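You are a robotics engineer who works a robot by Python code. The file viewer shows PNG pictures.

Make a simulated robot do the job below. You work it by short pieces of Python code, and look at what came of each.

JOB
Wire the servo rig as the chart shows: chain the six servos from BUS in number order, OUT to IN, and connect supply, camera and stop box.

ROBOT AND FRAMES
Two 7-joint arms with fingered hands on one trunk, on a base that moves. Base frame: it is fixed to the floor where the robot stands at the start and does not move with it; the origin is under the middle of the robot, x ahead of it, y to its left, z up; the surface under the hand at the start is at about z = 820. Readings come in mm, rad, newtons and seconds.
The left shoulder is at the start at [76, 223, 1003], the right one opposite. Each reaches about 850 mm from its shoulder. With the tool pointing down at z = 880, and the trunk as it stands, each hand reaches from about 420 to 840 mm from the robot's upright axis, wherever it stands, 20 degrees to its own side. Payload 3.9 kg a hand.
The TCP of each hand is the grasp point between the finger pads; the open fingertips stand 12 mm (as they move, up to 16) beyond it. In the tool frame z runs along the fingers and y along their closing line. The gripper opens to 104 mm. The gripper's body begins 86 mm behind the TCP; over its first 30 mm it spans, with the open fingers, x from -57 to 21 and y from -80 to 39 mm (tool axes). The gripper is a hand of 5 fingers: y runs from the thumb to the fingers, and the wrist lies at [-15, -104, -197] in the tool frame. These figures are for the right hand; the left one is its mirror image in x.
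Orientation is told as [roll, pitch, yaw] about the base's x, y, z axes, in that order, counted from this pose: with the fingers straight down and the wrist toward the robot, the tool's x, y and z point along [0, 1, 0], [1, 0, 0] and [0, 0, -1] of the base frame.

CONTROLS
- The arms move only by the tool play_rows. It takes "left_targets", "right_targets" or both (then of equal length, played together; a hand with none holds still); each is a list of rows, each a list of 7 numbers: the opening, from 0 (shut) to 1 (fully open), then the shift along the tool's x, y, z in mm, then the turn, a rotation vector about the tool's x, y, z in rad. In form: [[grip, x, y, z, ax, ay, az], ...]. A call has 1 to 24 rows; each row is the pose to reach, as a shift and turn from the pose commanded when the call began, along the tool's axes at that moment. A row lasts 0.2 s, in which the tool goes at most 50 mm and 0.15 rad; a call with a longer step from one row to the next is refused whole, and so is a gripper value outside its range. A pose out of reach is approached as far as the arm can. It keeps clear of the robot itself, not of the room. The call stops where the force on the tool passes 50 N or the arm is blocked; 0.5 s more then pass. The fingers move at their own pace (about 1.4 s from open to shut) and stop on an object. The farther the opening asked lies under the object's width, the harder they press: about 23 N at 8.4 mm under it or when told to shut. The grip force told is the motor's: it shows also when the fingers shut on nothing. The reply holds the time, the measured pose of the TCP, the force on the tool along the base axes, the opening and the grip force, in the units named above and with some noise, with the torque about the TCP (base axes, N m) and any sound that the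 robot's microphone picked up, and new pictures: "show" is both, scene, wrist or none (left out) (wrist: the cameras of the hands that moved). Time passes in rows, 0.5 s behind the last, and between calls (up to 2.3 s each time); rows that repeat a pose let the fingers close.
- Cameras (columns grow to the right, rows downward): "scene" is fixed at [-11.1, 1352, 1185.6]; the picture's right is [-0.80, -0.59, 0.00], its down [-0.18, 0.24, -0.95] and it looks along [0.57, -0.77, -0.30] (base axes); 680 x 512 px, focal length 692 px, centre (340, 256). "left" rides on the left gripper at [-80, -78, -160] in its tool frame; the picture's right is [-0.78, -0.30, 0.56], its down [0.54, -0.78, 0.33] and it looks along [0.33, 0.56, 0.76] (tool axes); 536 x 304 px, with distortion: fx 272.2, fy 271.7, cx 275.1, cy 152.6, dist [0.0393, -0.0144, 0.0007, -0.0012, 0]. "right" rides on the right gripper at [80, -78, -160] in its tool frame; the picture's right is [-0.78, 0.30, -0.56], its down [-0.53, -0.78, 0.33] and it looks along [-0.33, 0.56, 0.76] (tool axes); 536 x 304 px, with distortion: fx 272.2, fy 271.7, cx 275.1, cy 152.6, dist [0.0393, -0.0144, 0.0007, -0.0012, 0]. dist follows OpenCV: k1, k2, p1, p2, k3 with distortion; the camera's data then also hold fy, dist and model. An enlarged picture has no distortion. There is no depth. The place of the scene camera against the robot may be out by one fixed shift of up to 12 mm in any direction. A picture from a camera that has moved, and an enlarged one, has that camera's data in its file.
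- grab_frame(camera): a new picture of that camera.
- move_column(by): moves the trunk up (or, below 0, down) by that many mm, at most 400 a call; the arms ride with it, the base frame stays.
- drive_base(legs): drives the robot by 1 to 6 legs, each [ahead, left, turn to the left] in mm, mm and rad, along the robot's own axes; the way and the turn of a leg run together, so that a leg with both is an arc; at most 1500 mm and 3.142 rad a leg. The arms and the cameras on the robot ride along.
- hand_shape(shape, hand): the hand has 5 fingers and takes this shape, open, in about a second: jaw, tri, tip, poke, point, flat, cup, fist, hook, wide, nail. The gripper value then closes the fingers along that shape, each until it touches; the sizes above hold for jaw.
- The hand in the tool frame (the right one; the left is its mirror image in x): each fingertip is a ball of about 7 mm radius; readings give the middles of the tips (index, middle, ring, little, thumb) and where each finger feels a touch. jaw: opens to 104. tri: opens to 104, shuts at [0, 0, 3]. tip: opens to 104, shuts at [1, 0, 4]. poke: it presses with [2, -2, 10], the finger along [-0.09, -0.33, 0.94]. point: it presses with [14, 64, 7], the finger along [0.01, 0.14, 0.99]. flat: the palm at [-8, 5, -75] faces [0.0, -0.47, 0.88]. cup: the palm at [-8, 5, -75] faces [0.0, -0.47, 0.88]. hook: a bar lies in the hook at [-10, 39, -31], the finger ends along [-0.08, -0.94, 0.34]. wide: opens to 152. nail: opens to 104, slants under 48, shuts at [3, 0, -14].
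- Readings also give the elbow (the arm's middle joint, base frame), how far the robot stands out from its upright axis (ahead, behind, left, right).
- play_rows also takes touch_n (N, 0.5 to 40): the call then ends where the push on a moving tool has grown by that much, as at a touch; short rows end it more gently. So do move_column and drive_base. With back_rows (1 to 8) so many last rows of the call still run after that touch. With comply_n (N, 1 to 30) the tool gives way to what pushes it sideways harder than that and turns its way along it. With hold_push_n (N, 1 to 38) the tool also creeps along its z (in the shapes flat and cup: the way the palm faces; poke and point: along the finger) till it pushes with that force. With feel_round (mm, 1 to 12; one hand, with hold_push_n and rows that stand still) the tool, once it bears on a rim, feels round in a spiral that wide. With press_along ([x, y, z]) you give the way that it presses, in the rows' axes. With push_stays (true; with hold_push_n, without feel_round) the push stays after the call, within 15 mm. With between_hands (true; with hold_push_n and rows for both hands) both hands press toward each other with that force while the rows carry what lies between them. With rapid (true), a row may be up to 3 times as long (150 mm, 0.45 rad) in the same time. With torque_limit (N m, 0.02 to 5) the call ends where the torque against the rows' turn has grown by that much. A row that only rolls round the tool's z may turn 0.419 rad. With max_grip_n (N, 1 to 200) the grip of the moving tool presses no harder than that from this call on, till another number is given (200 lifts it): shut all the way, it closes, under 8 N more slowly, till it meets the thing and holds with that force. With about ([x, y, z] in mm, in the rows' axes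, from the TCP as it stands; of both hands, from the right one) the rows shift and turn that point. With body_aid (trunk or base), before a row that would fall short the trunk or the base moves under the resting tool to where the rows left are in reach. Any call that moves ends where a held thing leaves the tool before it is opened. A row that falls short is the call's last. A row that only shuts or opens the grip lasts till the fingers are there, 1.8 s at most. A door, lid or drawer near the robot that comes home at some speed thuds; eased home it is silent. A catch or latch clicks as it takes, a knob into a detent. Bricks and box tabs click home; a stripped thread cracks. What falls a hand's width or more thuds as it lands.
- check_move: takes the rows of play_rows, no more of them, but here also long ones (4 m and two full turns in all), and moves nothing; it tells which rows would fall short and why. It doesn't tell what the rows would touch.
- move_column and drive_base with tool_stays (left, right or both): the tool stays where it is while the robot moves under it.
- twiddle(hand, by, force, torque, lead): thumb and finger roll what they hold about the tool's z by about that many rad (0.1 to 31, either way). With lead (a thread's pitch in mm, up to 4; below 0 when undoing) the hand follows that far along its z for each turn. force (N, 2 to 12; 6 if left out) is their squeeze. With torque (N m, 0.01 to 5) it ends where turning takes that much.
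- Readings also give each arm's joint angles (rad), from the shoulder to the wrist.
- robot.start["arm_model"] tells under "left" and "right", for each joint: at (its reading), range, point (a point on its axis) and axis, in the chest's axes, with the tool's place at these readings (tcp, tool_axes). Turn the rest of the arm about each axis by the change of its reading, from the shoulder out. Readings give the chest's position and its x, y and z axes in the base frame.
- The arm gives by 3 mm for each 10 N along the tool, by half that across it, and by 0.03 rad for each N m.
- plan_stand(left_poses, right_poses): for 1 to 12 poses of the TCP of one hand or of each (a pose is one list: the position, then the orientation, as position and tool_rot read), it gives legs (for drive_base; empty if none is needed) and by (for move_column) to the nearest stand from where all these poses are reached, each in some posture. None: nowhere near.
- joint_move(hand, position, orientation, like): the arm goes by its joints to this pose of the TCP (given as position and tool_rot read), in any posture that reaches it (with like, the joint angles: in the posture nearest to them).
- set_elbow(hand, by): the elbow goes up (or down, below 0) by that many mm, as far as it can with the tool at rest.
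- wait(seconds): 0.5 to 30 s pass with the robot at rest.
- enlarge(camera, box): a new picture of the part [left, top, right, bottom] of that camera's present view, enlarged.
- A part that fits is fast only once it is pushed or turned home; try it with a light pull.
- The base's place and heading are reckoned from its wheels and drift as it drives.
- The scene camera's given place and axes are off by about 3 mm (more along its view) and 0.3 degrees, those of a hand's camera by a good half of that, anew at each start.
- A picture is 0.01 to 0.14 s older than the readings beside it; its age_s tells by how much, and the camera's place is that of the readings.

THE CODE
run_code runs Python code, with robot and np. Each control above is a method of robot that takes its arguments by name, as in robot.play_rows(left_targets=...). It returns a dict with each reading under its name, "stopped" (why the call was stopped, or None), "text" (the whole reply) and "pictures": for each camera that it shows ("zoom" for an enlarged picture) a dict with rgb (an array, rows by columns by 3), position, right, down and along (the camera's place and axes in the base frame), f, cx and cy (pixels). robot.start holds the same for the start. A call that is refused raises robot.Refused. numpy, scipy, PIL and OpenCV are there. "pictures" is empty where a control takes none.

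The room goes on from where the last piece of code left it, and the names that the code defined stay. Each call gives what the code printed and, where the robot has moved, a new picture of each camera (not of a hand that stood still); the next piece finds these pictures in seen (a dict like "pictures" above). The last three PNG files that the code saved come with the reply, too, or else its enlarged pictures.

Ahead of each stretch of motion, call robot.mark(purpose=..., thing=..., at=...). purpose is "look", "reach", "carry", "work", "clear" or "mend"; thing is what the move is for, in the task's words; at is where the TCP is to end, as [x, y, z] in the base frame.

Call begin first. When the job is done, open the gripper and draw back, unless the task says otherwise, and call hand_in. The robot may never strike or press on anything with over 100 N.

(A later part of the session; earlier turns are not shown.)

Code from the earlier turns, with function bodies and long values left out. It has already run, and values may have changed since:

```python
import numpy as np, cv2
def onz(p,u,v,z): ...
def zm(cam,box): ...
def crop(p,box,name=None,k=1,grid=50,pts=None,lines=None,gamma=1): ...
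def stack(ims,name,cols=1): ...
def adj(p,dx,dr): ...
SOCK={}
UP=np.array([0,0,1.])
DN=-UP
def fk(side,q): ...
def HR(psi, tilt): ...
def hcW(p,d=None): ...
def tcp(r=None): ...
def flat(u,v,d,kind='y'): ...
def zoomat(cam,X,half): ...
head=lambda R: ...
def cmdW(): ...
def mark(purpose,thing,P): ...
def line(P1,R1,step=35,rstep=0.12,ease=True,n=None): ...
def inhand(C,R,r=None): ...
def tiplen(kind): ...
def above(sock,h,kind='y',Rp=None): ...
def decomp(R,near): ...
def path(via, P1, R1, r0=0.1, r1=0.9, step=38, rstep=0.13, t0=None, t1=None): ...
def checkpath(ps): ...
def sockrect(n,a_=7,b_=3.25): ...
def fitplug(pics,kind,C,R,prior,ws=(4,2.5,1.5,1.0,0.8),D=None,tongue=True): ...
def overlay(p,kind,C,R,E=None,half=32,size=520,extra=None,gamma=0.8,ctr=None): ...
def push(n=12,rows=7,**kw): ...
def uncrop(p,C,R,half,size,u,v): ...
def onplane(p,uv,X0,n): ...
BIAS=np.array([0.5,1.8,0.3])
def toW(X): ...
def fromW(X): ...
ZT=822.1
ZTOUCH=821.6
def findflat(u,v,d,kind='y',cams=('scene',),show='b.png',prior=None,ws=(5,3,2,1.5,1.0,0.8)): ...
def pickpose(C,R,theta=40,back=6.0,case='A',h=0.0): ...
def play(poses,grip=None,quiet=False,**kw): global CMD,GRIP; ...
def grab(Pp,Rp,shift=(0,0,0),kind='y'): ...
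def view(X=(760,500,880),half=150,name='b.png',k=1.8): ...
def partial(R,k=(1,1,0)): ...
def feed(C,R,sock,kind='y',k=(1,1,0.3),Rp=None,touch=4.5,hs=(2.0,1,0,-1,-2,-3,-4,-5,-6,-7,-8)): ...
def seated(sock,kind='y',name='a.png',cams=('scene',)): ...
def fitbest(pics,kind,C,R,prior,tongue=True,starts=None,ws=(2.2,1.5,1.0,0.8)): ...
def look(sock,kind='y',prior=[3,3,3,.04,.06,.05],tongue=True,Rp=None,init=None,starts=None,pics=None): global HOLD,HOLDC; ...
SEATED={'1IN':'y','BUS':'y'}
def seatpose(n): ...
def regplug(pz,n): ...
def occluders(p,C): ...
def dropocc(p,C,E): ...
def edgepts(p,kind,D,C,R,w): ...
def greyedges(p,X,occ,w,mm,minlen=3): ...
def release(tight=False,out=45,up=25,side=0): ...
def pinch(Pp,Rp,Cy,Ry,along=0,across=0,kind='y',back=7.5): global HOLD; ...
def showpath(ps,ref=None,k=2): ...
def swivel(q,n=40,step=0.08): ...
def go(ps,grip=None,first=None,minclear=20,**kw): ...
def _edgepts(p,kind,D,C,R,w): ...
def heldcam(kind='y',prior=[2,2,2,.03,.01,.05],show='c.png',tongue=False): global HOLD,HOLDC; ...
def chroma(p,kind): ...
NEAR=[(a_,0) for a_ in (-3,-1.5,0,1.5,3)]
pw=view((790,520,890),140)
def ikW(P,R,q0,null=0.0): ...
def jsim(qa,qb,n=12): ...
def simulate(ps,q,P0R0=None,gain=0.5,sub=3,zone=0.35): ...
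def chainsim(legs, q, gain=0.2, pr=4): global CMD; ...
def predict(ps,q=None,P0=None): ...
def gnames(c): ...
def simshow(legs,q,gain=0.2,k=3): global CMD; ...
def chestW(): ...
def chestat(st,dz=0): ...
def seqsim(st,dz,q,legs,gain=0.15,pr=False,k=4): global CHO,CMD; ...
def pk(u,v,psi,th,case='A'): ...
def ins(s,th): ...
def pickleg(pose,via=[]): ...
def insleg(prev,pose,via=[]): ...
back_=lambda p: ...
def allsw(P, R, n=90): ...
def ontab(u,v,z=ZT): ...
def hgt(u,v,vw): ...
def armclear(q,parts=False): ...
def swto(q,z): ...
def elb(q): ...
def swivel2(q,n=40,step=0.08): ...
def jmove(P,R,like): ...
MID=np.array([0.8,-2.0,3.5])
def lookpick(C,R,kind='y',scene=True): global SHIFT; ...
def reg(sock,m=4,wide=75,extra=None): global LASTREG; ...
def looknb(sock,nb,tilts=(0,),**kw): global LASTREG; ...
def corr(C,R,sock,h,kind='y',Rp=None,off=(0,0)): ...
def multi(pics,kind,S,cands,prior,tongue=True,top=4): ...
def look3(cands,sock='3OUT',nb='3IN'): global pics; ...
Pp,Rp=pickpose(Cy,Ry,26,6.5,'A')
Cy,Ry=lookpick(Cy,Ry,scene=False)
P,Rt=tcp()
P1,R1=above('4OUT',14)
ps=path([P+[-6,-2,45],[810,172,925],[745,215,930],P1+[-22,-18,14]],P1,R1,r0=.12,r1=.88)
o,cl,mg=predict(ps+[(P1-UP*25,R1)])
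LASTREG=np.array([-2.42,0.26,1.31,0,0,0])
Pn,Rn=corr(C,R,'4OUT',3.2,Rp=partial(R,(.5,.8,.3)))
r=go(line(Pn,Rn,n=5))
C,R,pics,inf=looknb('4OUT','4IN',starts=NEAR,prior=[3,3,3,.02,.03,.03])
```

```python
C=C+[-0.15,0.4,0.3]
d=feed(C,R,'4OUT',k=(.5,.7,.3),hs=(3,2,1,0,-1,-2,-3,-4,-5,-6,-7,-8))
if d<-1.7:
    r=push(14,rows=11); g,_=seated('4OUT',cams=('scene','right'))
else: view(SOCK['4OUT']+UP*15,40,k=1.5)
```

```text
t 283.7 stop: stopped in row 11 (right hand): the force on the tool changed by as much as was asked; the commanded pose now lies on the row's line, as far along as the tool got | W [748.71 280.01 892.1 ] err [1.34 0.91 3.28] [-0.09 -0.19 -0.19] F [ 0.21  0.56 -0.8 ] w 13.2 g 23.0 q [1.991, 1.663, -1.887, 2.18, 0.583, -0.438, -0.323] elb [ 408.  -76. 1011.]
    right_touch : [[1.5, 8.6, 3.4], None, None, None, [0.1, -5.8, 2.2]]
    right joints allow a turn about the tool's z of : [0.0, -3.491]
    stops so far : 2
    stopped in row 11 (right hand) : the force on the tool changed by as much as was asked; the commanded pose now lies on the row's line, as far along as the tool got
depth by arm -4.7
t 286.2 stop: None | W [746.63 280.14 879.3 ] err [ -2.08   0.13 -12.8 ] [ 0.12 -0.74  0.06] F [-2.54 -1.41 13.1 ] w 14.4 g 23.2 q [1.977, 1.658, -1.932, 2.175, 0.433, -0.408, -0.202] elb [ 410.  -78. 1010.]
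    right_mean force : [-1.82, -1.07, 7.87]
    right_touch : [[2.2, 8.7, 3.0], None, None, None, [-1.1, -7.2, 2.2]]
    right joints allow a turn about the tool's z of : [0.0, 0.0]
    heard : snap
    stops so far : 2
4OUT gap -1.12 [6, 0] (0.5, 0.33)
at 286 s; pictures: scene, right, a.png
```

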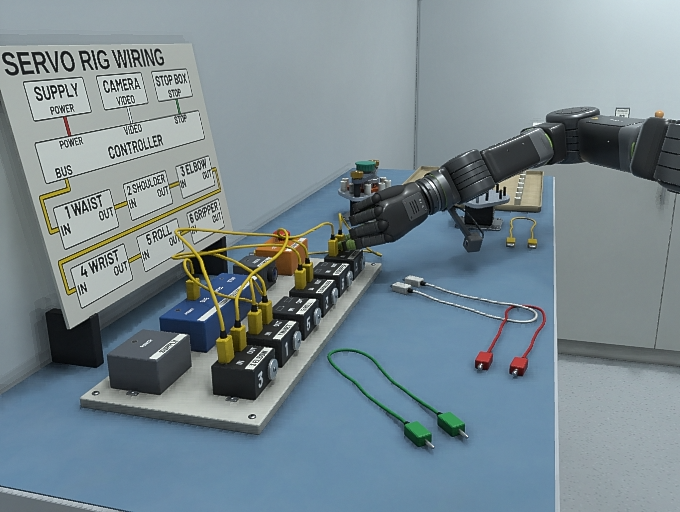

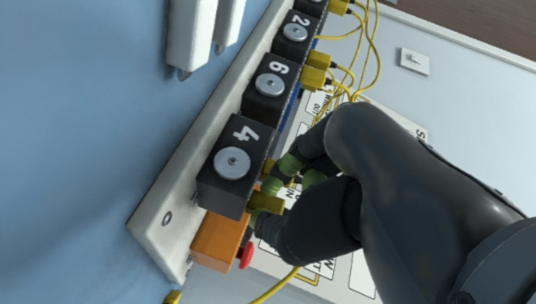

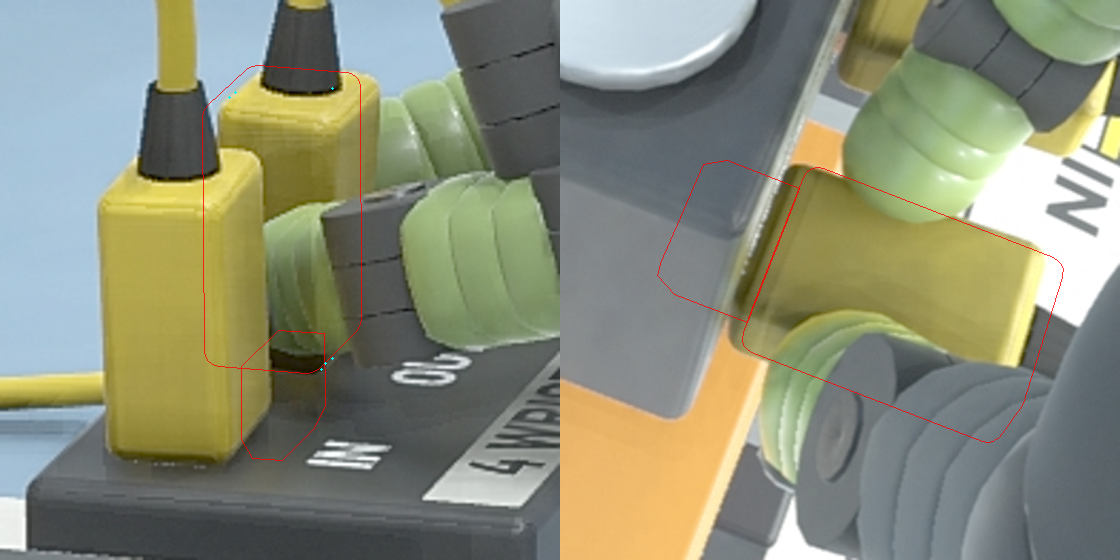

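```python
SEATED['4OUT']='y'
rl=release(True,out=45,up=42,side=-12)
mark('clear','fifth yellow cable, plug in servo 4 OUT',rl[-1][0])
r=go(rl,grip=[0.17]*4+[0.19,0.22])
ims=[seated(n,name=None)[1] for n in ('4OUT','4IN')]; stack(ims,'a.png',cols=2)
view((800,200,890),130,'b.png')
p=hcW(zm('right',[60,190,260,304])); crop(p,[0,0,536,304],'c.png',k=2,grid=50)
```

```text
rows 6 arm clearance 66 joint margin 0.16 lowest elbow 1005 end q [ 1.98  1.8  -1.74  2.35  0.76 -0.54 -0.47] [ 365.  -98. 1005.]
t 288.6 stop: None | W [702.14 265.85 921.1 ] err [ 2.48 -0.3  -6.75] [-0.12  0.8  -0.  ] F [-0.85 -0.    0.3 ] w 20.7 g 0.1 q [1.946, 1.799, -1.728, 2.342, 0.756, -0.524, -0.459] elb [ 365.  -97. 1008.]
    right joints allow a turn about the tool's z of : [1.92, -3.142]
    stops so far : 2
4OUT gap -0.08 [38, 0] (0.16, 0.71)
4IN gap 0.17 [53, 0] (0.04, 0.98)
at 289 s; pictures: scene, right, a.png, b.png, c.png
```

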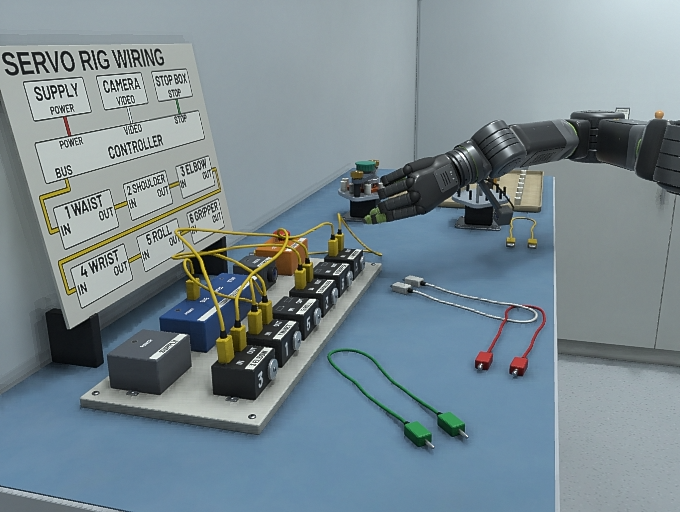

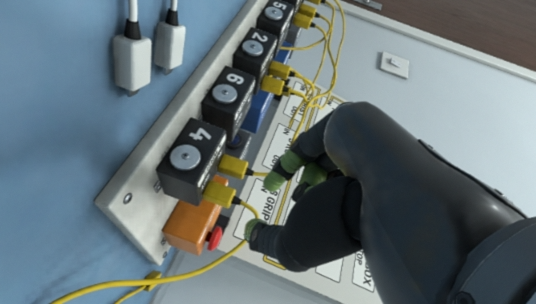

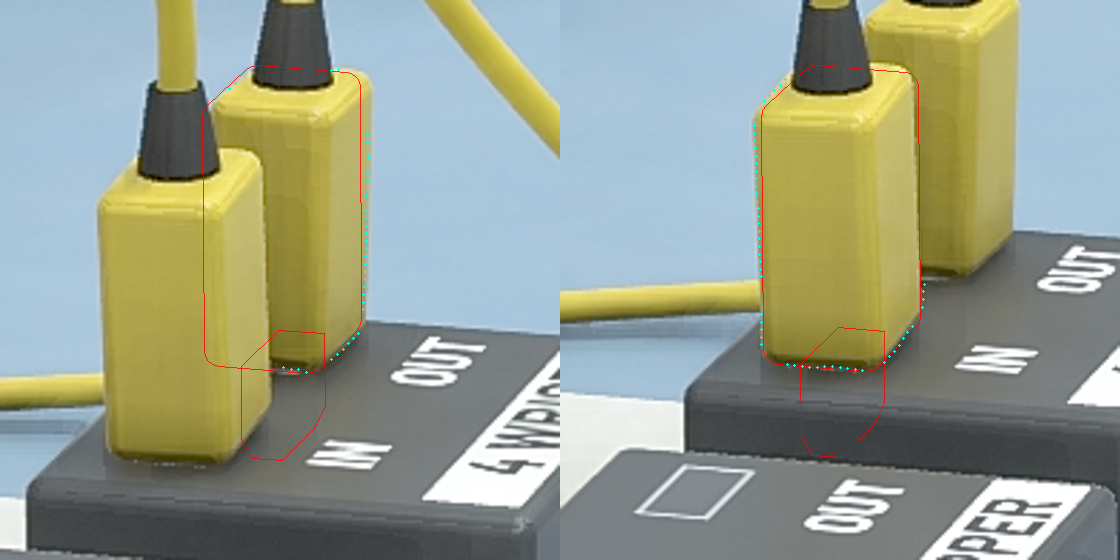

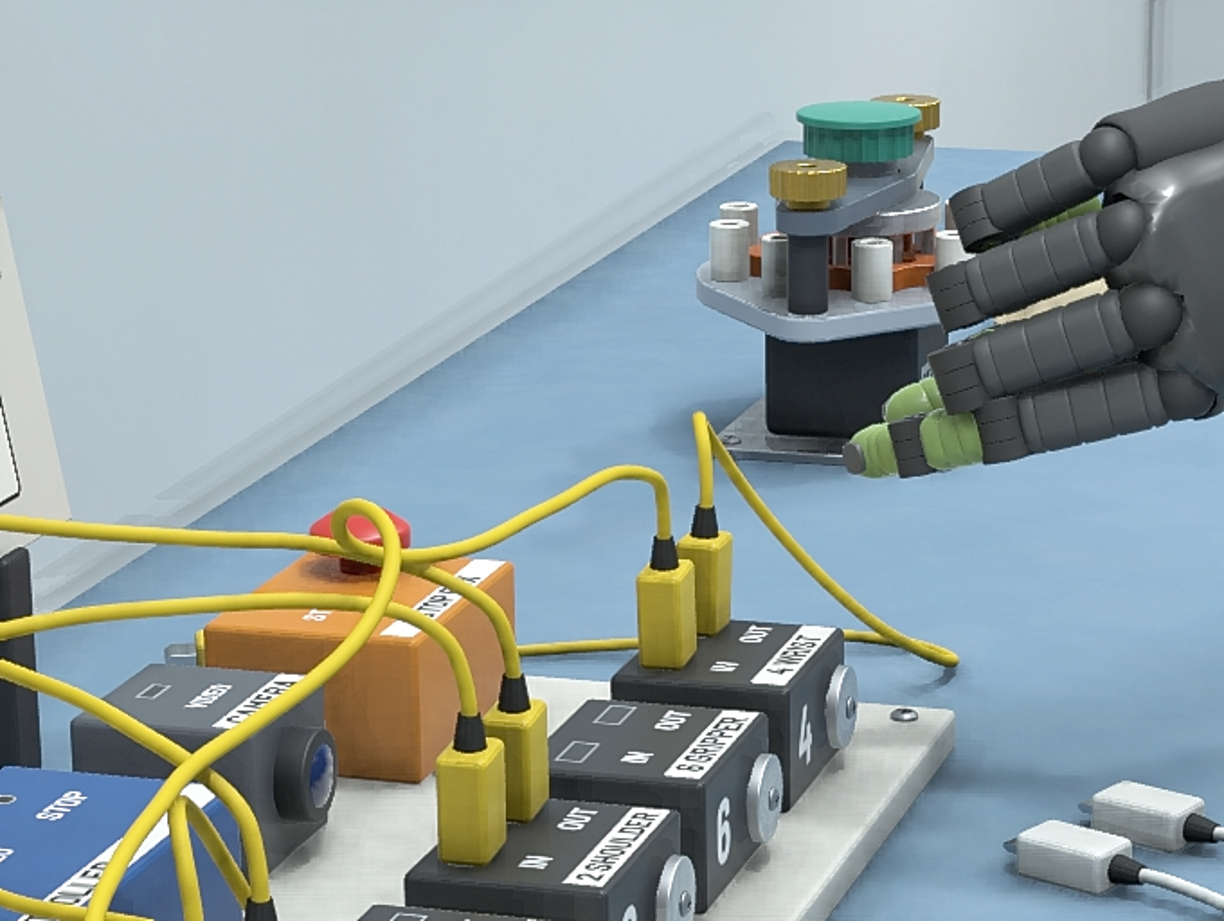

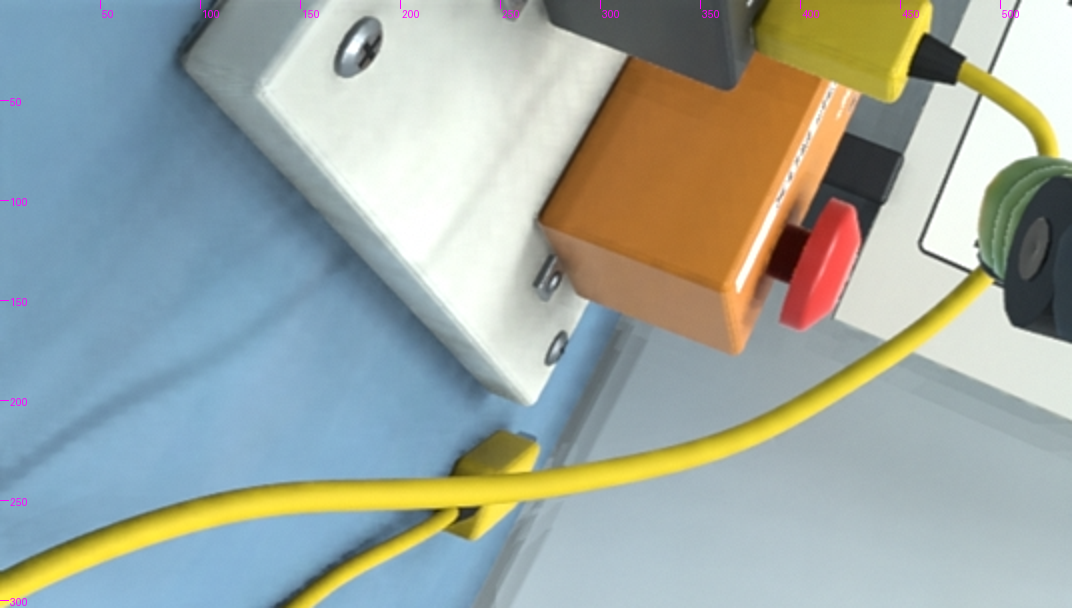

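```python
ph=adj(p,LASTREG[:3],np.zeros(3)); g0=onz(ph,248,240,ZT+6); print(g0)
pz=adj(zoomat('right',g0,40),LASTREG[:3],np.zeros(3)); s_=zoomat('scene',np.array([915,188,830.]),40)
outs=[]
for du in (-12,0,12):
  for d_ in (10,25,40):
    C_,R_=flat(914+du,188-du*.1,d_,'y'); C_,R_,inf=fitplug([pz,s_],'y',C_,R_,[6,6,.4,.01,.01,.25],ws=(4,2.5,1.5,1,.8)); outs.append((sum(inf['n'])*inf['med'][1] if inf['med'] else 0,C_,R_,[list(pz['E']),list(s_['E'])]))
outs.sort(key=lambda o:-o[0]); print([(round(o[0]),o[1].round(1),round(head(o[2]))) for o in outs[:4]])
_,Cy,Ry,(pz['E'],s_['E'])=outs[0]
stack([overlay(q,'y',Cy,Ry,half=35,size=600) for q in (pz,s_)],'a.png',cols=2)
for n,(u_,v_,z_) in dict(box_front_right_top=(367,146,873.4),box_back_right_top=(369,176,873.4),box_front_right_bottom=(270,110,833.5),plate_fr=(131,45,833.5),plate_br=(265,202,822.7)).items(): print(n,onz(ph,u_,v_,z_).round())
for n,(u_,v_,z_) in dict(btn_left=(310,530,888),btn_right=(408,530,888),box_fr=(513,562,873.4),box_fl=(420,645,873.4),box_bl=(207,632,873.4)).items():
    pw=zoomat('scene',np.array([800,200,890.]),130) if n=='btn_left' else pw; print(n,onz(pw,u_/1.8,v_/1.8,z_).round())
```

```text
[912.51 209.12 828.1 ]
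[(22, array([912.3, 185.7, 828. ]), 45), (22, array([897.3, 188. , 827.2]), 29), (22, array([897.3, 187.8, 827.2]), 30), (19, array([897.1, 190.5, 827.5]), 14)]
box_front_right_top [811. 245. 873.]
box_back_right_top [855. 243. 873.]
box_front_right_bottom [816. 246. 834.]
plate_fr [692. 223. 834.]
plate_br [931. 228. 823.]
btn_left [860. 280. 888.]
btn_right [834. 273. 888.]
box_fr [814. 247. 873.]
box_fl [812. 326. 873.]
box_bl [869. 330. 873.]
at 289 s; pictures: a.png
```

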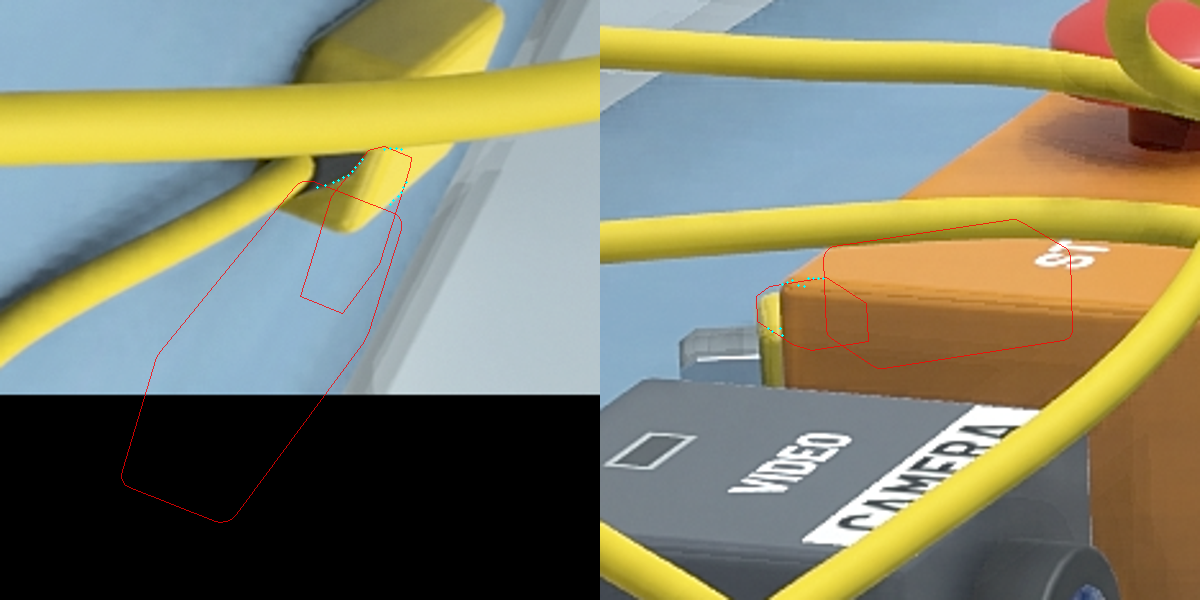

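```python
pz=adj(zoomat('right',g0,40),LASTREG[:3],np.zeros(3)); s_=zoomat('scene',np.array([915,207,830.]),40)
outs=[]
for du,dv in ((0,0),(3,-2),(-3,-2),(2,2)):
  for d_ in (5,15,25):
    C_,R_=flat(912+du,208+dv,d_,'y'); C_,R_,inf=fitplug([pz,s_],'y',C_,R_,[6,6,.4,.01,.01,.25],ws=(4,2.5,1.5,1,.8)); outs.append((sum(inf['n'])*inf['med'][1] if inf['med'] else 0,C_,R_,[list(pz['E']),list(s_['E'])]))
outs.sort(key=lambda o:-o[0]); print([(round(o[0]),o[1].round(1),round(head(o[2]))) for o in outs[:4]])
_,Cy,Ry,(pz['E'],s_['E'])=outs[0]
stack([overlay(q,'y',Cy,Ry,half=35,size=600) for q in (pz,s_)],'a.png',cols=2)
```

```text
[(98, array([912.5, 207.8, 826.9]), 24), (94, array([912.4, 207.8, 826.8]), 25), (92, array([912.4, 207.8, 826.9]), 25), (92, array([912.4, 207.8, 826.9]), 25)]
at 289 s; pictures: a.png
```

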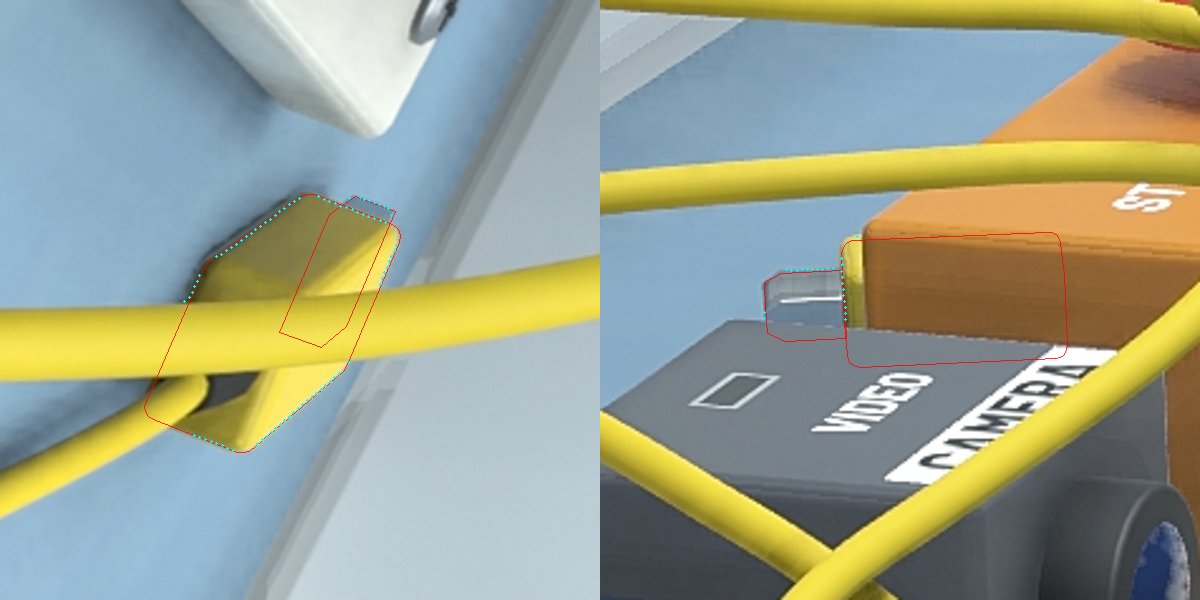

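```python
Cy=np.array([912.5,207.8,ZT+5.65]); Rd_=HR(100,22); IDX=np.array([0.8,16.5,3.8])
Pd=Cy+UP*(5.65+7)-Ry[:,0]*1.5-Rd_@IDX; print(Pd)
ps=path([[725,225,962],[830,190,945],Pd+[-6,-3,50]],Pd+UP*16,Rd_,r0=.15,r1=.85,t0=.02,t1=.85); showpath(ps)
mark('reach','fifth yellow cable, second plug',Pd)
r=go(ps,grip=0.22)
if r is not None:
    p=zoomat('right',Cy+UP*6,40); o=fitbest([p],'y',Cy,Ry,[5,5,.1,.005,.005,.15],tongue=False,starts=[(0,-2),(0,0),(0,2)],ws=(4,2.5,1.5,.8)); sc,C1,R1_,inf,_=o[0]
    P,Rt=tcp(); print(C1,head(R1_),inf['n'],inf['med'],'index minus plug',P-BIAS+Rt@(IDX+[0,-1.5,0])-C1,r['right_fingertips'][0])
    overlay(p,'y',C1,R1_,half=42,size=600).save('a.png')
```

```text
[895.26 202.18 843.62]
19 every row is in reach
[706. 253. 937.] [180. -64.] cam [527. 174. 937.] wrist [ 537.  148. 1039.] 
[724. 226. 962.] [176. -50.] cam [ 545.  160. 1003.] wrist [ 575.  132. 1099.] 
[743. 214. 961.] [166. -39.] cam [ 566.  176. 1035.] wrist [ 609.  139. 1124.] 
[765. 204. 958.] [156. -28.] cam [ 600.  192. 1061.] wrist [ 649.  142. 1139.] 
[789. 196. 954.] [145. -18.] cam [ 641.  204. 1081.] wrist [ 691.  138. 1146.] 
[812. 192. 950.] [135.  -9.] cam [ 684.  210. 1096.] wrist [ 728.  129. 1147.] 
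[833. 190. 944.] [124.   1.] cam [ 726.  210. 1106.] wrist [ 757.  116. 1141.] 
[856. 192. 932.] [113.  11.] cam [ 765.  207. 1104.] wrist [ 780.  104. 1122.] 
[883. 197. 906.] [102.  21.] cam [ 802.  200. 1084.] wrist [ 797.   95. 1086.] 
[895. 202. 860.] [100.  22.] cam [ 816.  203. 1038.] wrist [ 808.   98. 1037.] 
rows 19 arm clearance 71 joint margin 0.21 lowest elbow 1010 end q [ 1.72  1.22 -1.41  1.02  1.75 -0.95  0.21] [ 517.   17. 1015.]
t 293.6 stop: None | W [896.77 201.99 859.  ] err [ 1.51 -0.19 -0.62] [0.06 0.01 0.08] F [-0.22 -0.88 -0.3 ] w 20.8 g 0.0 q [1.717, 1.216, -1.408, 1.018, 1.754, -0.948, 0.208] elb [ 515.   16. 1017.]
    right joints allow a turn about the tool's z of : [1.571, -0.698]
    stops so far : 2
[916.04 208.95 827.75] 25.372657723138488 [65, 0] (0.04, 1.0) index minus plug [-5.38 -4.   27.72] [0.4, 18.9, 4.2]
at 294 s; pictures: scene, right, a.png
```

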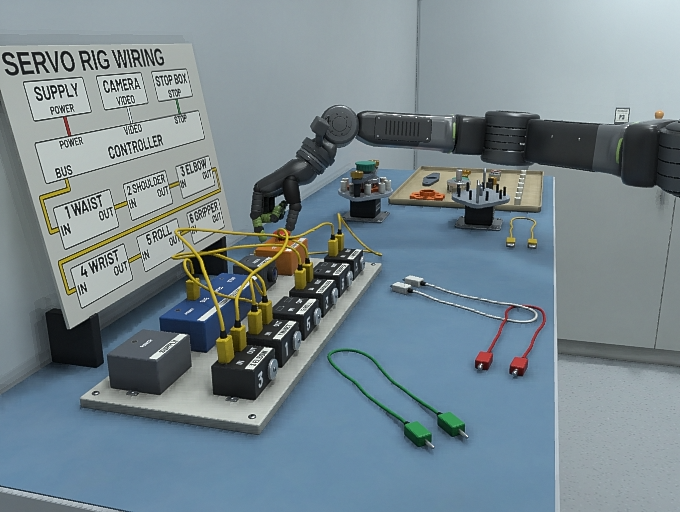

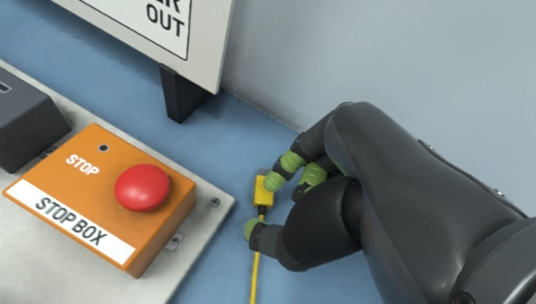

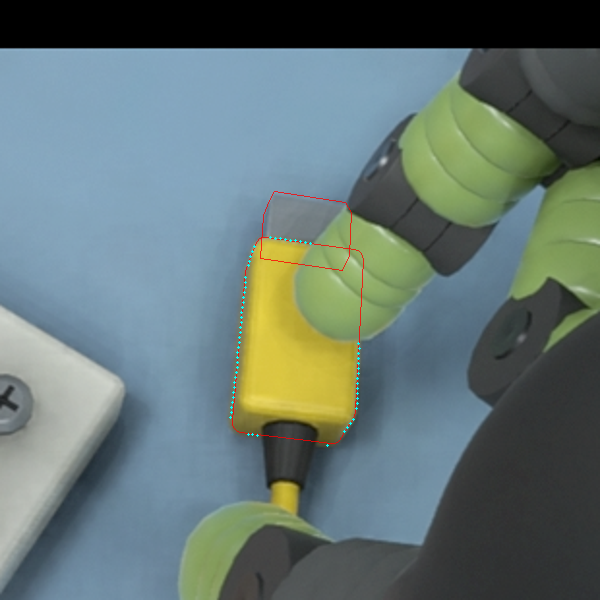

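```python
Pc,Rc=cmdW(); T_=np.array([Pc[0]+1.5,Pc[1]+3.5,Pd[2]])
mark('work','fifth yellow cable, second plug out of the corner',T_+[-14,-46,0])
r=play([(T_+UP*h_,Rc) for h_ in (11,7,4,2,0,-1.5,-3,-4.5)],touch_n=2.0)
P,_=tcp(); print('touch height error',P[2]-Pd[2])
if r['stopped'] and abs(P[2]-Pd[2])<4:
    Pc,Rc=cmdW()
    r=play([(Pc+np.array([-14,-46,0])*s,Rc) for s in (0,.04,.14,.3,.5,.7,.86,.96,1)],hold_push_n=3,press_along=[float(v) for v in Rc.T@DN])
```

```text
t 295.5 stop: stopped in row 7 (right hand): the force on the tool changed by as much as was asked; the commanded pose now lies on the row's line, as far along as the tool got | W [897.83 206.61 844.4 ] err [-0.44  1.12  5.28] [ 0.02 -0.11  0.  ] F [-0.32  0.01  0.1 ] w 22.1 g 0.1 q [1.682, 1.211, -1.407, 1.021, 1.759, -0.915, 0.208] elb [ 515.   18. 1008.]
    right joints allow a turn about the tool's z of : [1.571, -0.698]
    stops so far : 2
    stopped in row 7 (right hand) : the force on the tool changed by as much as was asked; the commanded pose now lies on the row's line, as far along as the tool got
touch height error 0.7767472911218647
t 297.7 stop: None | W [883.58 161.03 838.5 ] err [-0.25  0.41 -5.9 ] [-0.02  0.11 -0.  ] F [ 0.07  0.19 -1.  ] w 21.5 g 0.1 q [1.635, 1.302, -1.374, 1.037, 1.826, -0.922, 0.112] elb [ 499.   -6. 1008.]
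    right joints allow a turn about the tool's z of : [1.571, -0.698]
    stops so far : 2
at 298 s; pictures: scene, right
```

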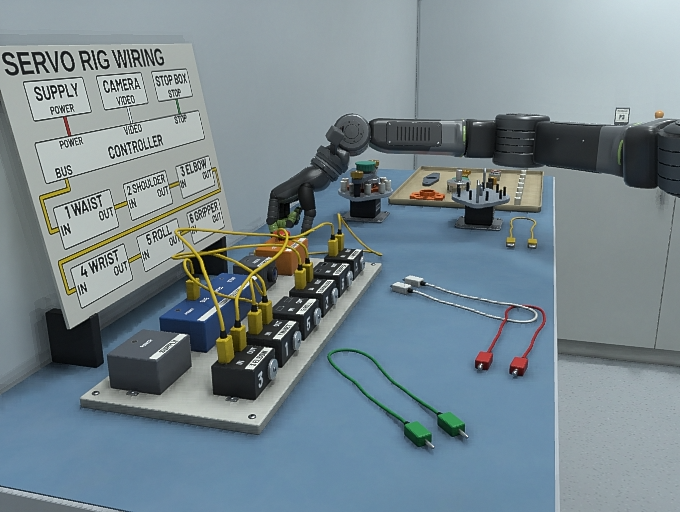

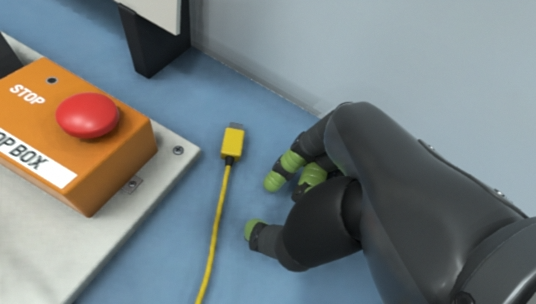

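```python
pr=hcW(seen['right']); g0=onz(pr,233,143,ZT+6); print(g0, 'plate corner',onz(pr,199,149,833.5),'box corner',onz(pr,150,119,873.4),'foot',onz(pr,148,78,ZT))
C1,R1_=findflat(g0[0],g0[1],22,'y',cams=('right',),show='a.png')
Pc,Rc=cmdW(); print(Pc)
# closed tips to the left of the plug
Rs_=HR(head(R1_)+85,22); mid=C1+BIAS*[1,1,0]+R1_[:,1]*19.5+R1_[:,0]*5; Ps=np.array([mid[0],mid[1],ZTOUCH+8.7])-Rs_@MID; print(Ps,decomp(Rs_,80)[:2])
for n,x in dict(thumb=(0,-8,3),index=(1,7,4),thumbbase=(0,-45,-50),knuckle=(10,40,-35),little=(-58,42,-40),cam=(80,-78,-160)).items(): print(n,(Ps+Rs_@x).round())
```

```text
[917.36 207.53 828.1 ] plate corner [894.3  223.89 833.5 ] box corner [875.45 244.9  873.4 ] foot [934.69 306.92 822.1 ]
plug [916.17 207.13 827.76] 22.2 [88, 25] (0.06, 0.96)
[883.58 161.03 838.5 ]
[916.46 227.5  833.25] (np.float64(107.17942989981924), np.float64(22.0))
thumb [908. 226. 830.]
index [922. 232. 830.]
thumbbase [879. 196. 880.]
knuckle [956. 236. 869.]
little [977. 174. 849.]
cam [ 838.  218. 1012.]
at 298 s; pictures: a.png
```

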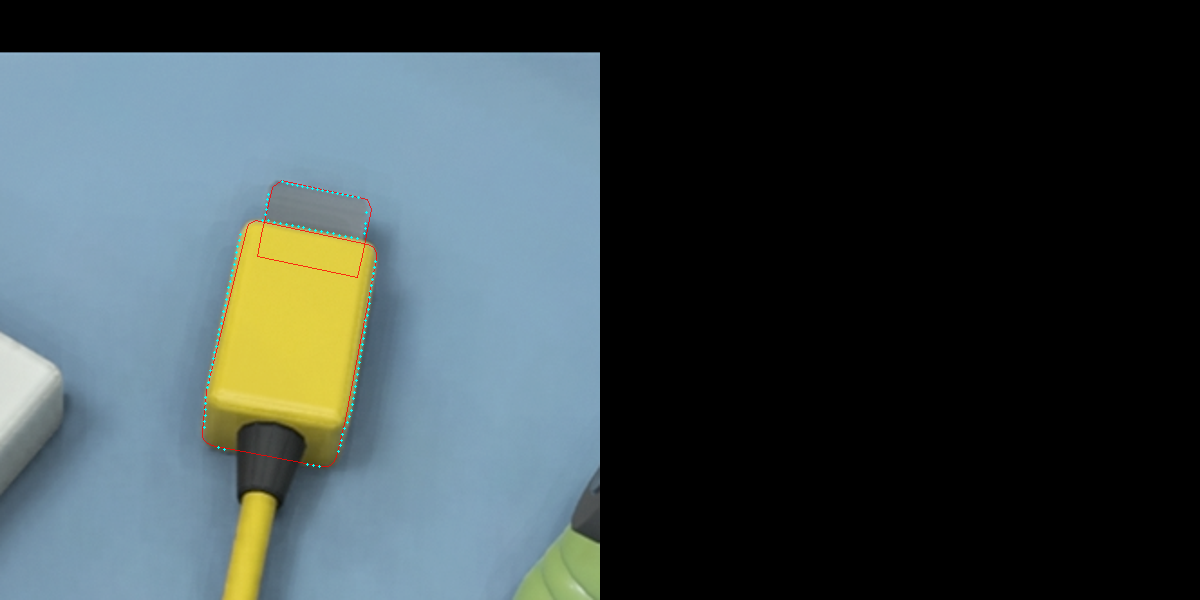

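```python
Rs_=HR(96,15); mid=C1+BIAS*[1,1,0]+R1_[:,1]*20+R1_[:,0]*4; Ps=np.array([mid[0],mid[1],ZTOUCH+8.7])-Rs_@MID; print(Ps)
for n,x in dict(thumb=(0,-8,3),index=(1,7,4),thumbbase=(0,-45,-50),knuckle=(10,40,-35),little=(-58,42,-40),cam=(80,-78,-160)).items(): print(n,(Ps+Rs_@x).round())
mark('mend','fifth yellow cable, second plug out of the corner',Ps+[-12,-55,1])
ps=path([Pc+[4,8,17],Ps+[-6,-14,27]],Ps+UP*15,Rs_,r0=.1,r1=.8)
r=go(ps,grip=0.03)
if r is not None and r['stopped'] is None:
    p=zoomat('right',C1+UP*6+R1_[:,1]*10,45); o=fitbest([p],'y',C1,R1_,[5,5,.1,.005,.005,.15],tongue=False,starts=[(0,-2),(0,0),(0,2)],ws=(4,2.5,1.5,.8)); sc,C2,R2_,inf,_=o[0]
    P,Rt=tcp(); print(C2,head(R2_),inf['n'],inf['med'],'tips in plug axes',R2_.T@(P-BIAS+Rt@MID-C2))
    overlay(p,'y',C2,R2_,half=46,size=600).save('a.png')
```

```text
[914.99 227.5  833.47]
thumb [907. 227. 831.]
index [922. 230. 830.]
thumbbase [872. 210. 882.]
knuckle [955. 232. 870.]
little [964. 166. 857.]
cam [ 834.  255. 1009.]
rows 4 arm clearance 58 joint margin 0.98 lowest elbow 1012 end q [ 1.74  1.12 -1.44  1.01  1.52 -0.95  0.4 ] [ 535.   43. 1016.]
t 299.0 stop: None | W [915.35 226.37 848.9 ] err [ 0.36 -1.12  0.43] [0.12 0.07 0.12] F [-0.33 -0.31  0.1 ] w 3.8 g 0.0 q [1.724, 1.121, -1.414, 1.011, 1.51, -0.958, 0.394] elb [ 531.   46. 1014.]
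    right joints allow a turn about the tool's z of : [1.396, -0.698]
    stops so far : 2
[915.28 208.85 827.76] 22.469523401074408 [23, 0] (0.07, 1.0) tips in plug axes [ 3.95 16.85 17.75]
at 299 s; pictures: scene, right, a.png
```

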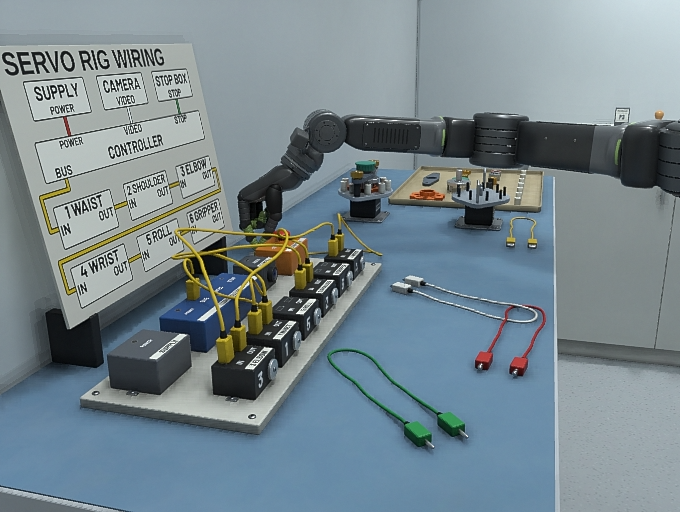

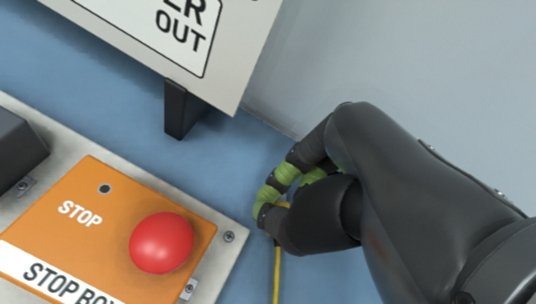

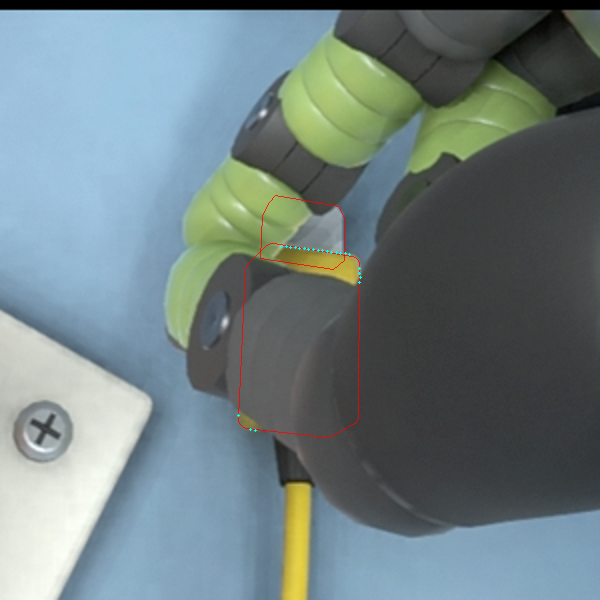

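```python
Pc,Rc=cmdW(); T_=np.array([Pc[0]+0.5,Pc[1]+4.5,Ps[2]])
r=play([(T_+UP*h_,Rc) for h_ in (11,7,4,2,0.5,-1,-2.5,-4)],touch_n=2.0)
P,_=tcp(); print('touch height error',P[2]-Ps[2])
if P[2]-Ps[2]<3:
    Pc,Rc=cmdW()
    r=play([(Pc+np.array([-7*s*s,-62*s,1.3*min(1,s*8)]),Rc) for s in (.04,.13,.27,.44,.62,.78,.91,1)])
```

```text
t 301.2 stop: stopped in row 8 (right hand): the force on the tool changed by as much as was asked; the commanded pose now lies on the row's line, as far along as the tool got | W [916.36 231.44 833.1 ] err [0.51 0.56 3.63] [0.   0.   0.06] F [1.61 0.04 1.4 ] w 3.0 g 0.1 q [1.688, 1.108, -1.412, 1.007, 1.508, -0.925, 0.403] elb [ 532.   49. 1012.]
    right_touch : [None, None, None, None, [-3.2, -15.4, 4.0]]
    right joints allow a turn about the tool's z of : [1.396, -0.698]
    stops so far : 2
    stopped in row 8 (right hand) : the force on the tool changed by as much as was asked; the commanded pose now lies on the row's line, as far along as the tool got
touch height error -0.3736851559301613
t 303.3 stop: None | W [909.09 169.21 833.2 ] err [-0.27 -0.23 -1.2 ] [0. 0. 0.] F [-0.38  0.14 -0.2 ] w 4.8 g 0.0 q [1.653, 1.21, -1.361, 0.991, 1.59, -0.939, 0.255] elb [ 516.   23. 1008.]
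    right joints allow a turn about the tool's z of : [1.396, -0.698]
    stops so far : 2
at 303 s; pictures: scene, right
```

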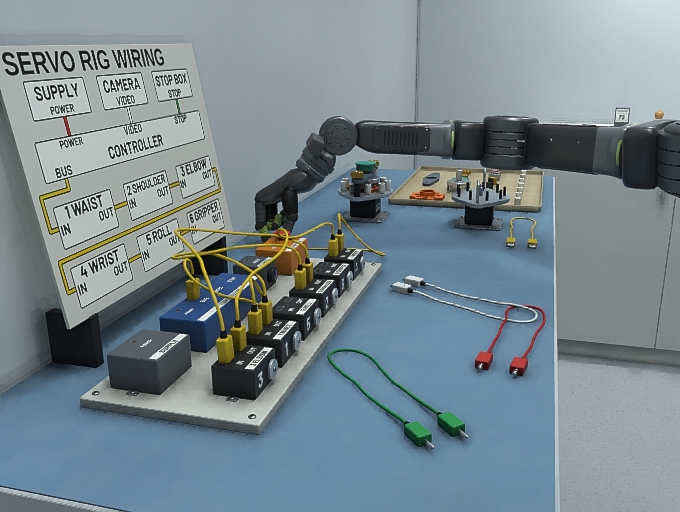

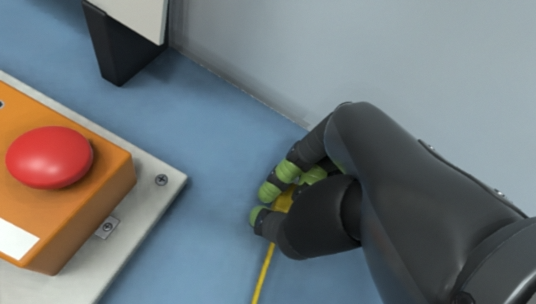

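```python
Pc,Rc=cmdW(); Pp,Rp=pk(908,151,7,30); Pp=Pp+[2,0,0]
ps=path([Pc+[-1,2,14],Pc+[-5,-4,34]],Pp+UP*26,Rp,r0=.2,r1=.98); showpath(ps)
mark('reach','fifth yellow cable, second plug',Pp)
r=go(ps,grip=[0.03,0.05]+[0.24]*(len(ps)-2))
```

```text
13 every row is in reach
[908. 171. 846.] [93. 16.] cam [ 829.  201. 1022.] wrist [ 808.   98. 1032.] 
[907. 171. 854.] [79. 18.] cam [ 836.  212. 1031.] wrist [ 791.  117. 1037.] 
[906. 169. 862.] [64. 20.] cam [ 844.  220. 1039.] wrist [ 777.  139. 1041.] 
[905. 167. 866.] [50. 23.] cam [ 853.  226. 1045.] wrist [ 767.  165. 1042.] 
[904. 164. 867.] [35. 25.] cam [ 862.  230. 1046.] wrist [ 764.  193. 1039.] 
[902. 160. 866.] [20. 28.] cam [ 871.  232. 1045.] wrist [ 767.  220. 1034.] 
[899. 150. 860.] [ 7. 30.] cam [ 879.  226. 1039.] wrist [ 776.  240. 1024.] 
rows 13 arm clearance 31 joint margin 0.38 lowest elbow 1011 end q [ 1.72  1.1  -1.46  1.31  0.72 -1.62  2.32] [ 539.   49. 1012.]
t 307.1 stop: None | W [898.64 149.83 860.4 ] err [-0.4  -0.33 -0.07] [-0.1  -0.09 -0.2 ] F [-0.53  0.3   0.4 ] w 25.9 g 0.0 q [1.719, 1.098, -1.471, 1.306, 0.723, -1.618, 2.332] elb [ 537.   53. 1013.]
    right joints allow a turn about the tool's z of : [1.222, -1.745]
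    stops so far : 2
at 307 s; pictures: scene, right
```

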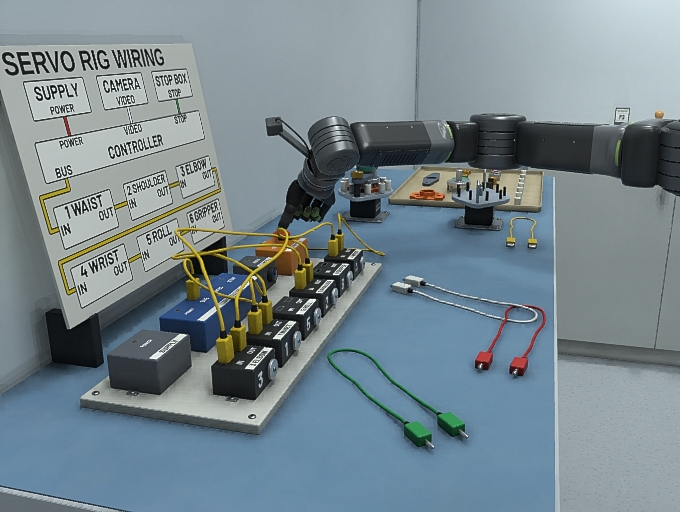

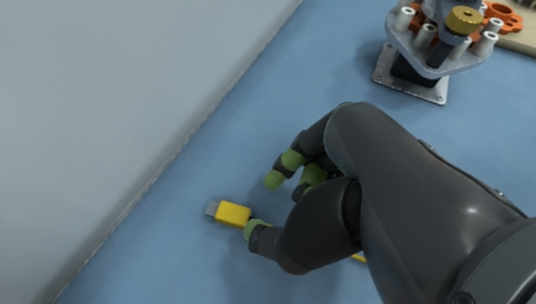

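```python
pr=hcW(seen['right']); g0=onz(pr,233,214,ZT+6); print(g0)
Cy,Ry=findflat(g0[0],g0[1],7,'y',cams=('right',),show='b.png')
P,Rt=tcp(); print(Ry.T@(P-BIAS+Rt@MID-Cy))
Pp,Rp=pickpose(Cy+BIAS*[1,1,0],Ry,30,6.5,'A'); Pp=Pp+Ry[:,1]*-2.0; print(Pp)
for n,x in dict(thumbbase=(0,-45,-50),thenar=(0,-55,-95),cam=(80,-78,-160),wrist=(-15,-104,-197)).items(): print(n,(Pp+Rp@x).round())
r=go(line(Pp+UP*14,Rp,n=4))
Cy,Ry=lookpick(Cy,Ry,scene=False)
```

```text
[922.06 156.91 828.1 ]
plug [921.85 157.63 827.74] 4.0 [89, 27] (0.24, 0.62)
[-22.03  -5.86  29.68]
[912.99 157.28 834.47]
thumbbase [885. 200. 878.]
thenar [862. 209. 917.]
cam [ 897.  234. 1013.]
wrist [795. 253. 998.]
rows 4 arm clearance 20 joint margin 0.39 lowest elbow 1010 end q [ 1.71  1.02 -1.48  1.18  0.71 -1.61  2.35] [ 550.   74. 1010.]
NOT RUN: every row is in reach
hand camera sees plug at [921.89 157.7  827.74] 3.0 [80, 0] (0.26, 0.54)
pinch point in plug axes by hand camera [-21.98  -6.29  29.67] heading error 3.8
at 307 s; pictures: scene, b.png, a.png
```

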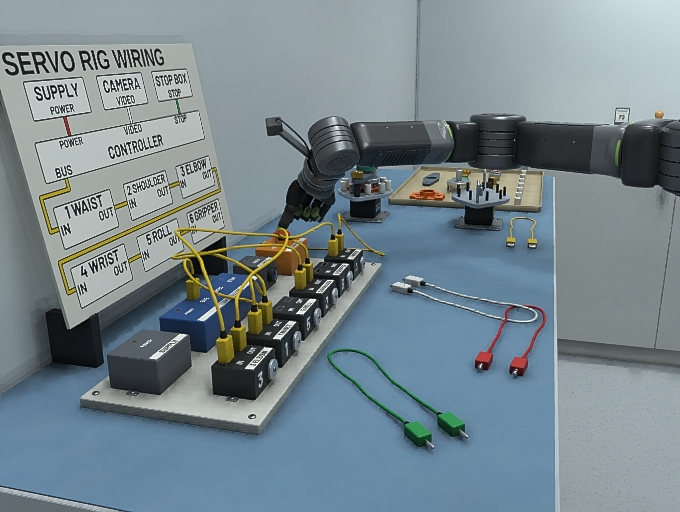

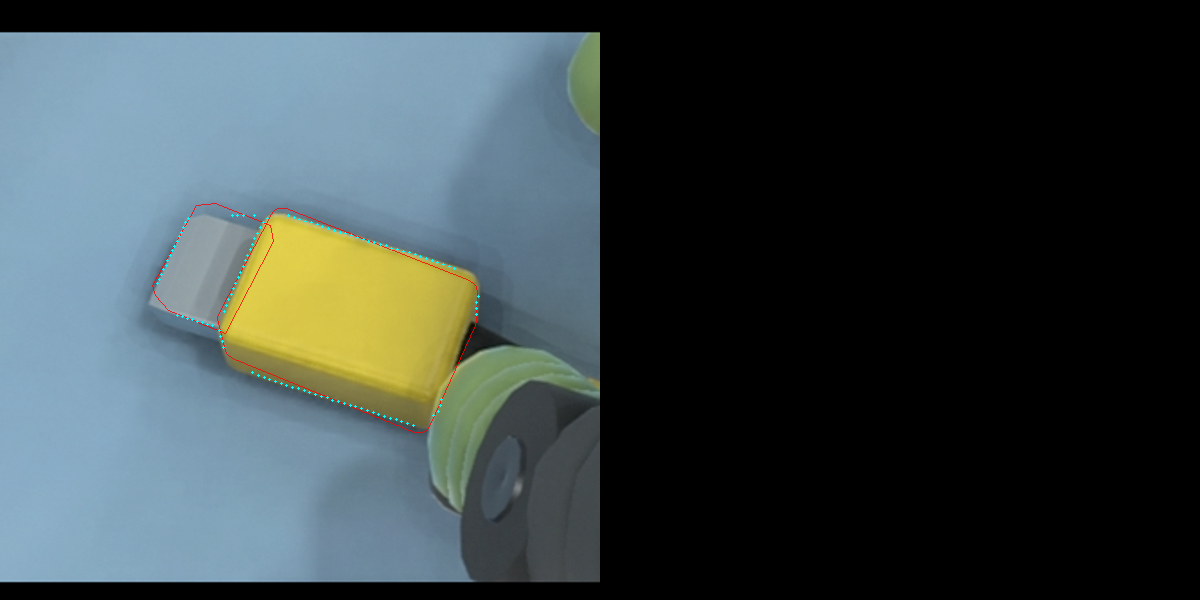

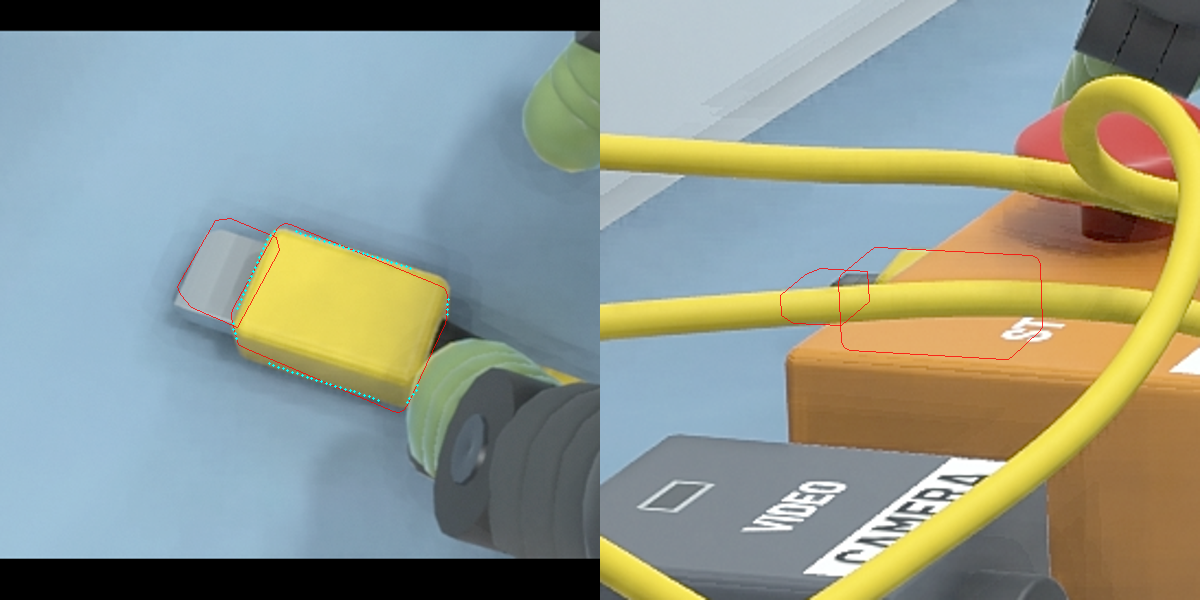

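```python
o,cl,mg=predict(line(Pp,Rp,n=4)); print(armclear(o[-1][0],parts=True))
c,Cm=chestW(); print((fk('right',o[-1][0])[2]@Cm.T+c).round())
p=zoomat('right',Cy+UP*6,36); outs=[]
for d_ in (5,9,13):
    C_,R_=flat(Cy[0],Cy[1],d_,'y'); C_,R_,inf=fitplug([p],'y',C_,R_,[4,4,2,.08,.05,.2],ws=(2,1.5,1,.8)); outs.append((sum(inf['n'])*inf['med'][1],C_,R_,list(p['E']))); print(C_,head(R_),R_[2],inf['n'],inf['med'])
_,Cy,Ry,p['E']=max(outs,key=lambda o:o[0]); overlay(p,'y',Cy,Ry,half=35,size=600).save('a.png')
```

```text
(np.float64(80.75541393804326), np.float64(5.755413938043262), np.float64(78.90293322028401), np.float64(14.480464533043943))
[[ 216.  270. 1022.]
 [ 251.  210. 1022.]
 [ 338.  164. 1017.]
 [ 550.   75. 1005.]
 [ 637.  121. 1002.]
 [ 795.  253.  999.]
 [ 819.  221.  961.]]
[922.03 157.53 827.28] 3.4356256807695864 [-0.02 -0.02  1.  ] [87, 29] (0.19, 0.62)
[921.75 157.7  827.96] 8.280069380164765 [-0.02  0.04  1.  ] [95, 35] (0.03, 0.97)
[922.19 157.12 826.12] 8.476563610984012 [-0.01 -0.    1.  ] [85, 35] (0.08, 0.97)
at 307 s; pictures: a.png
```

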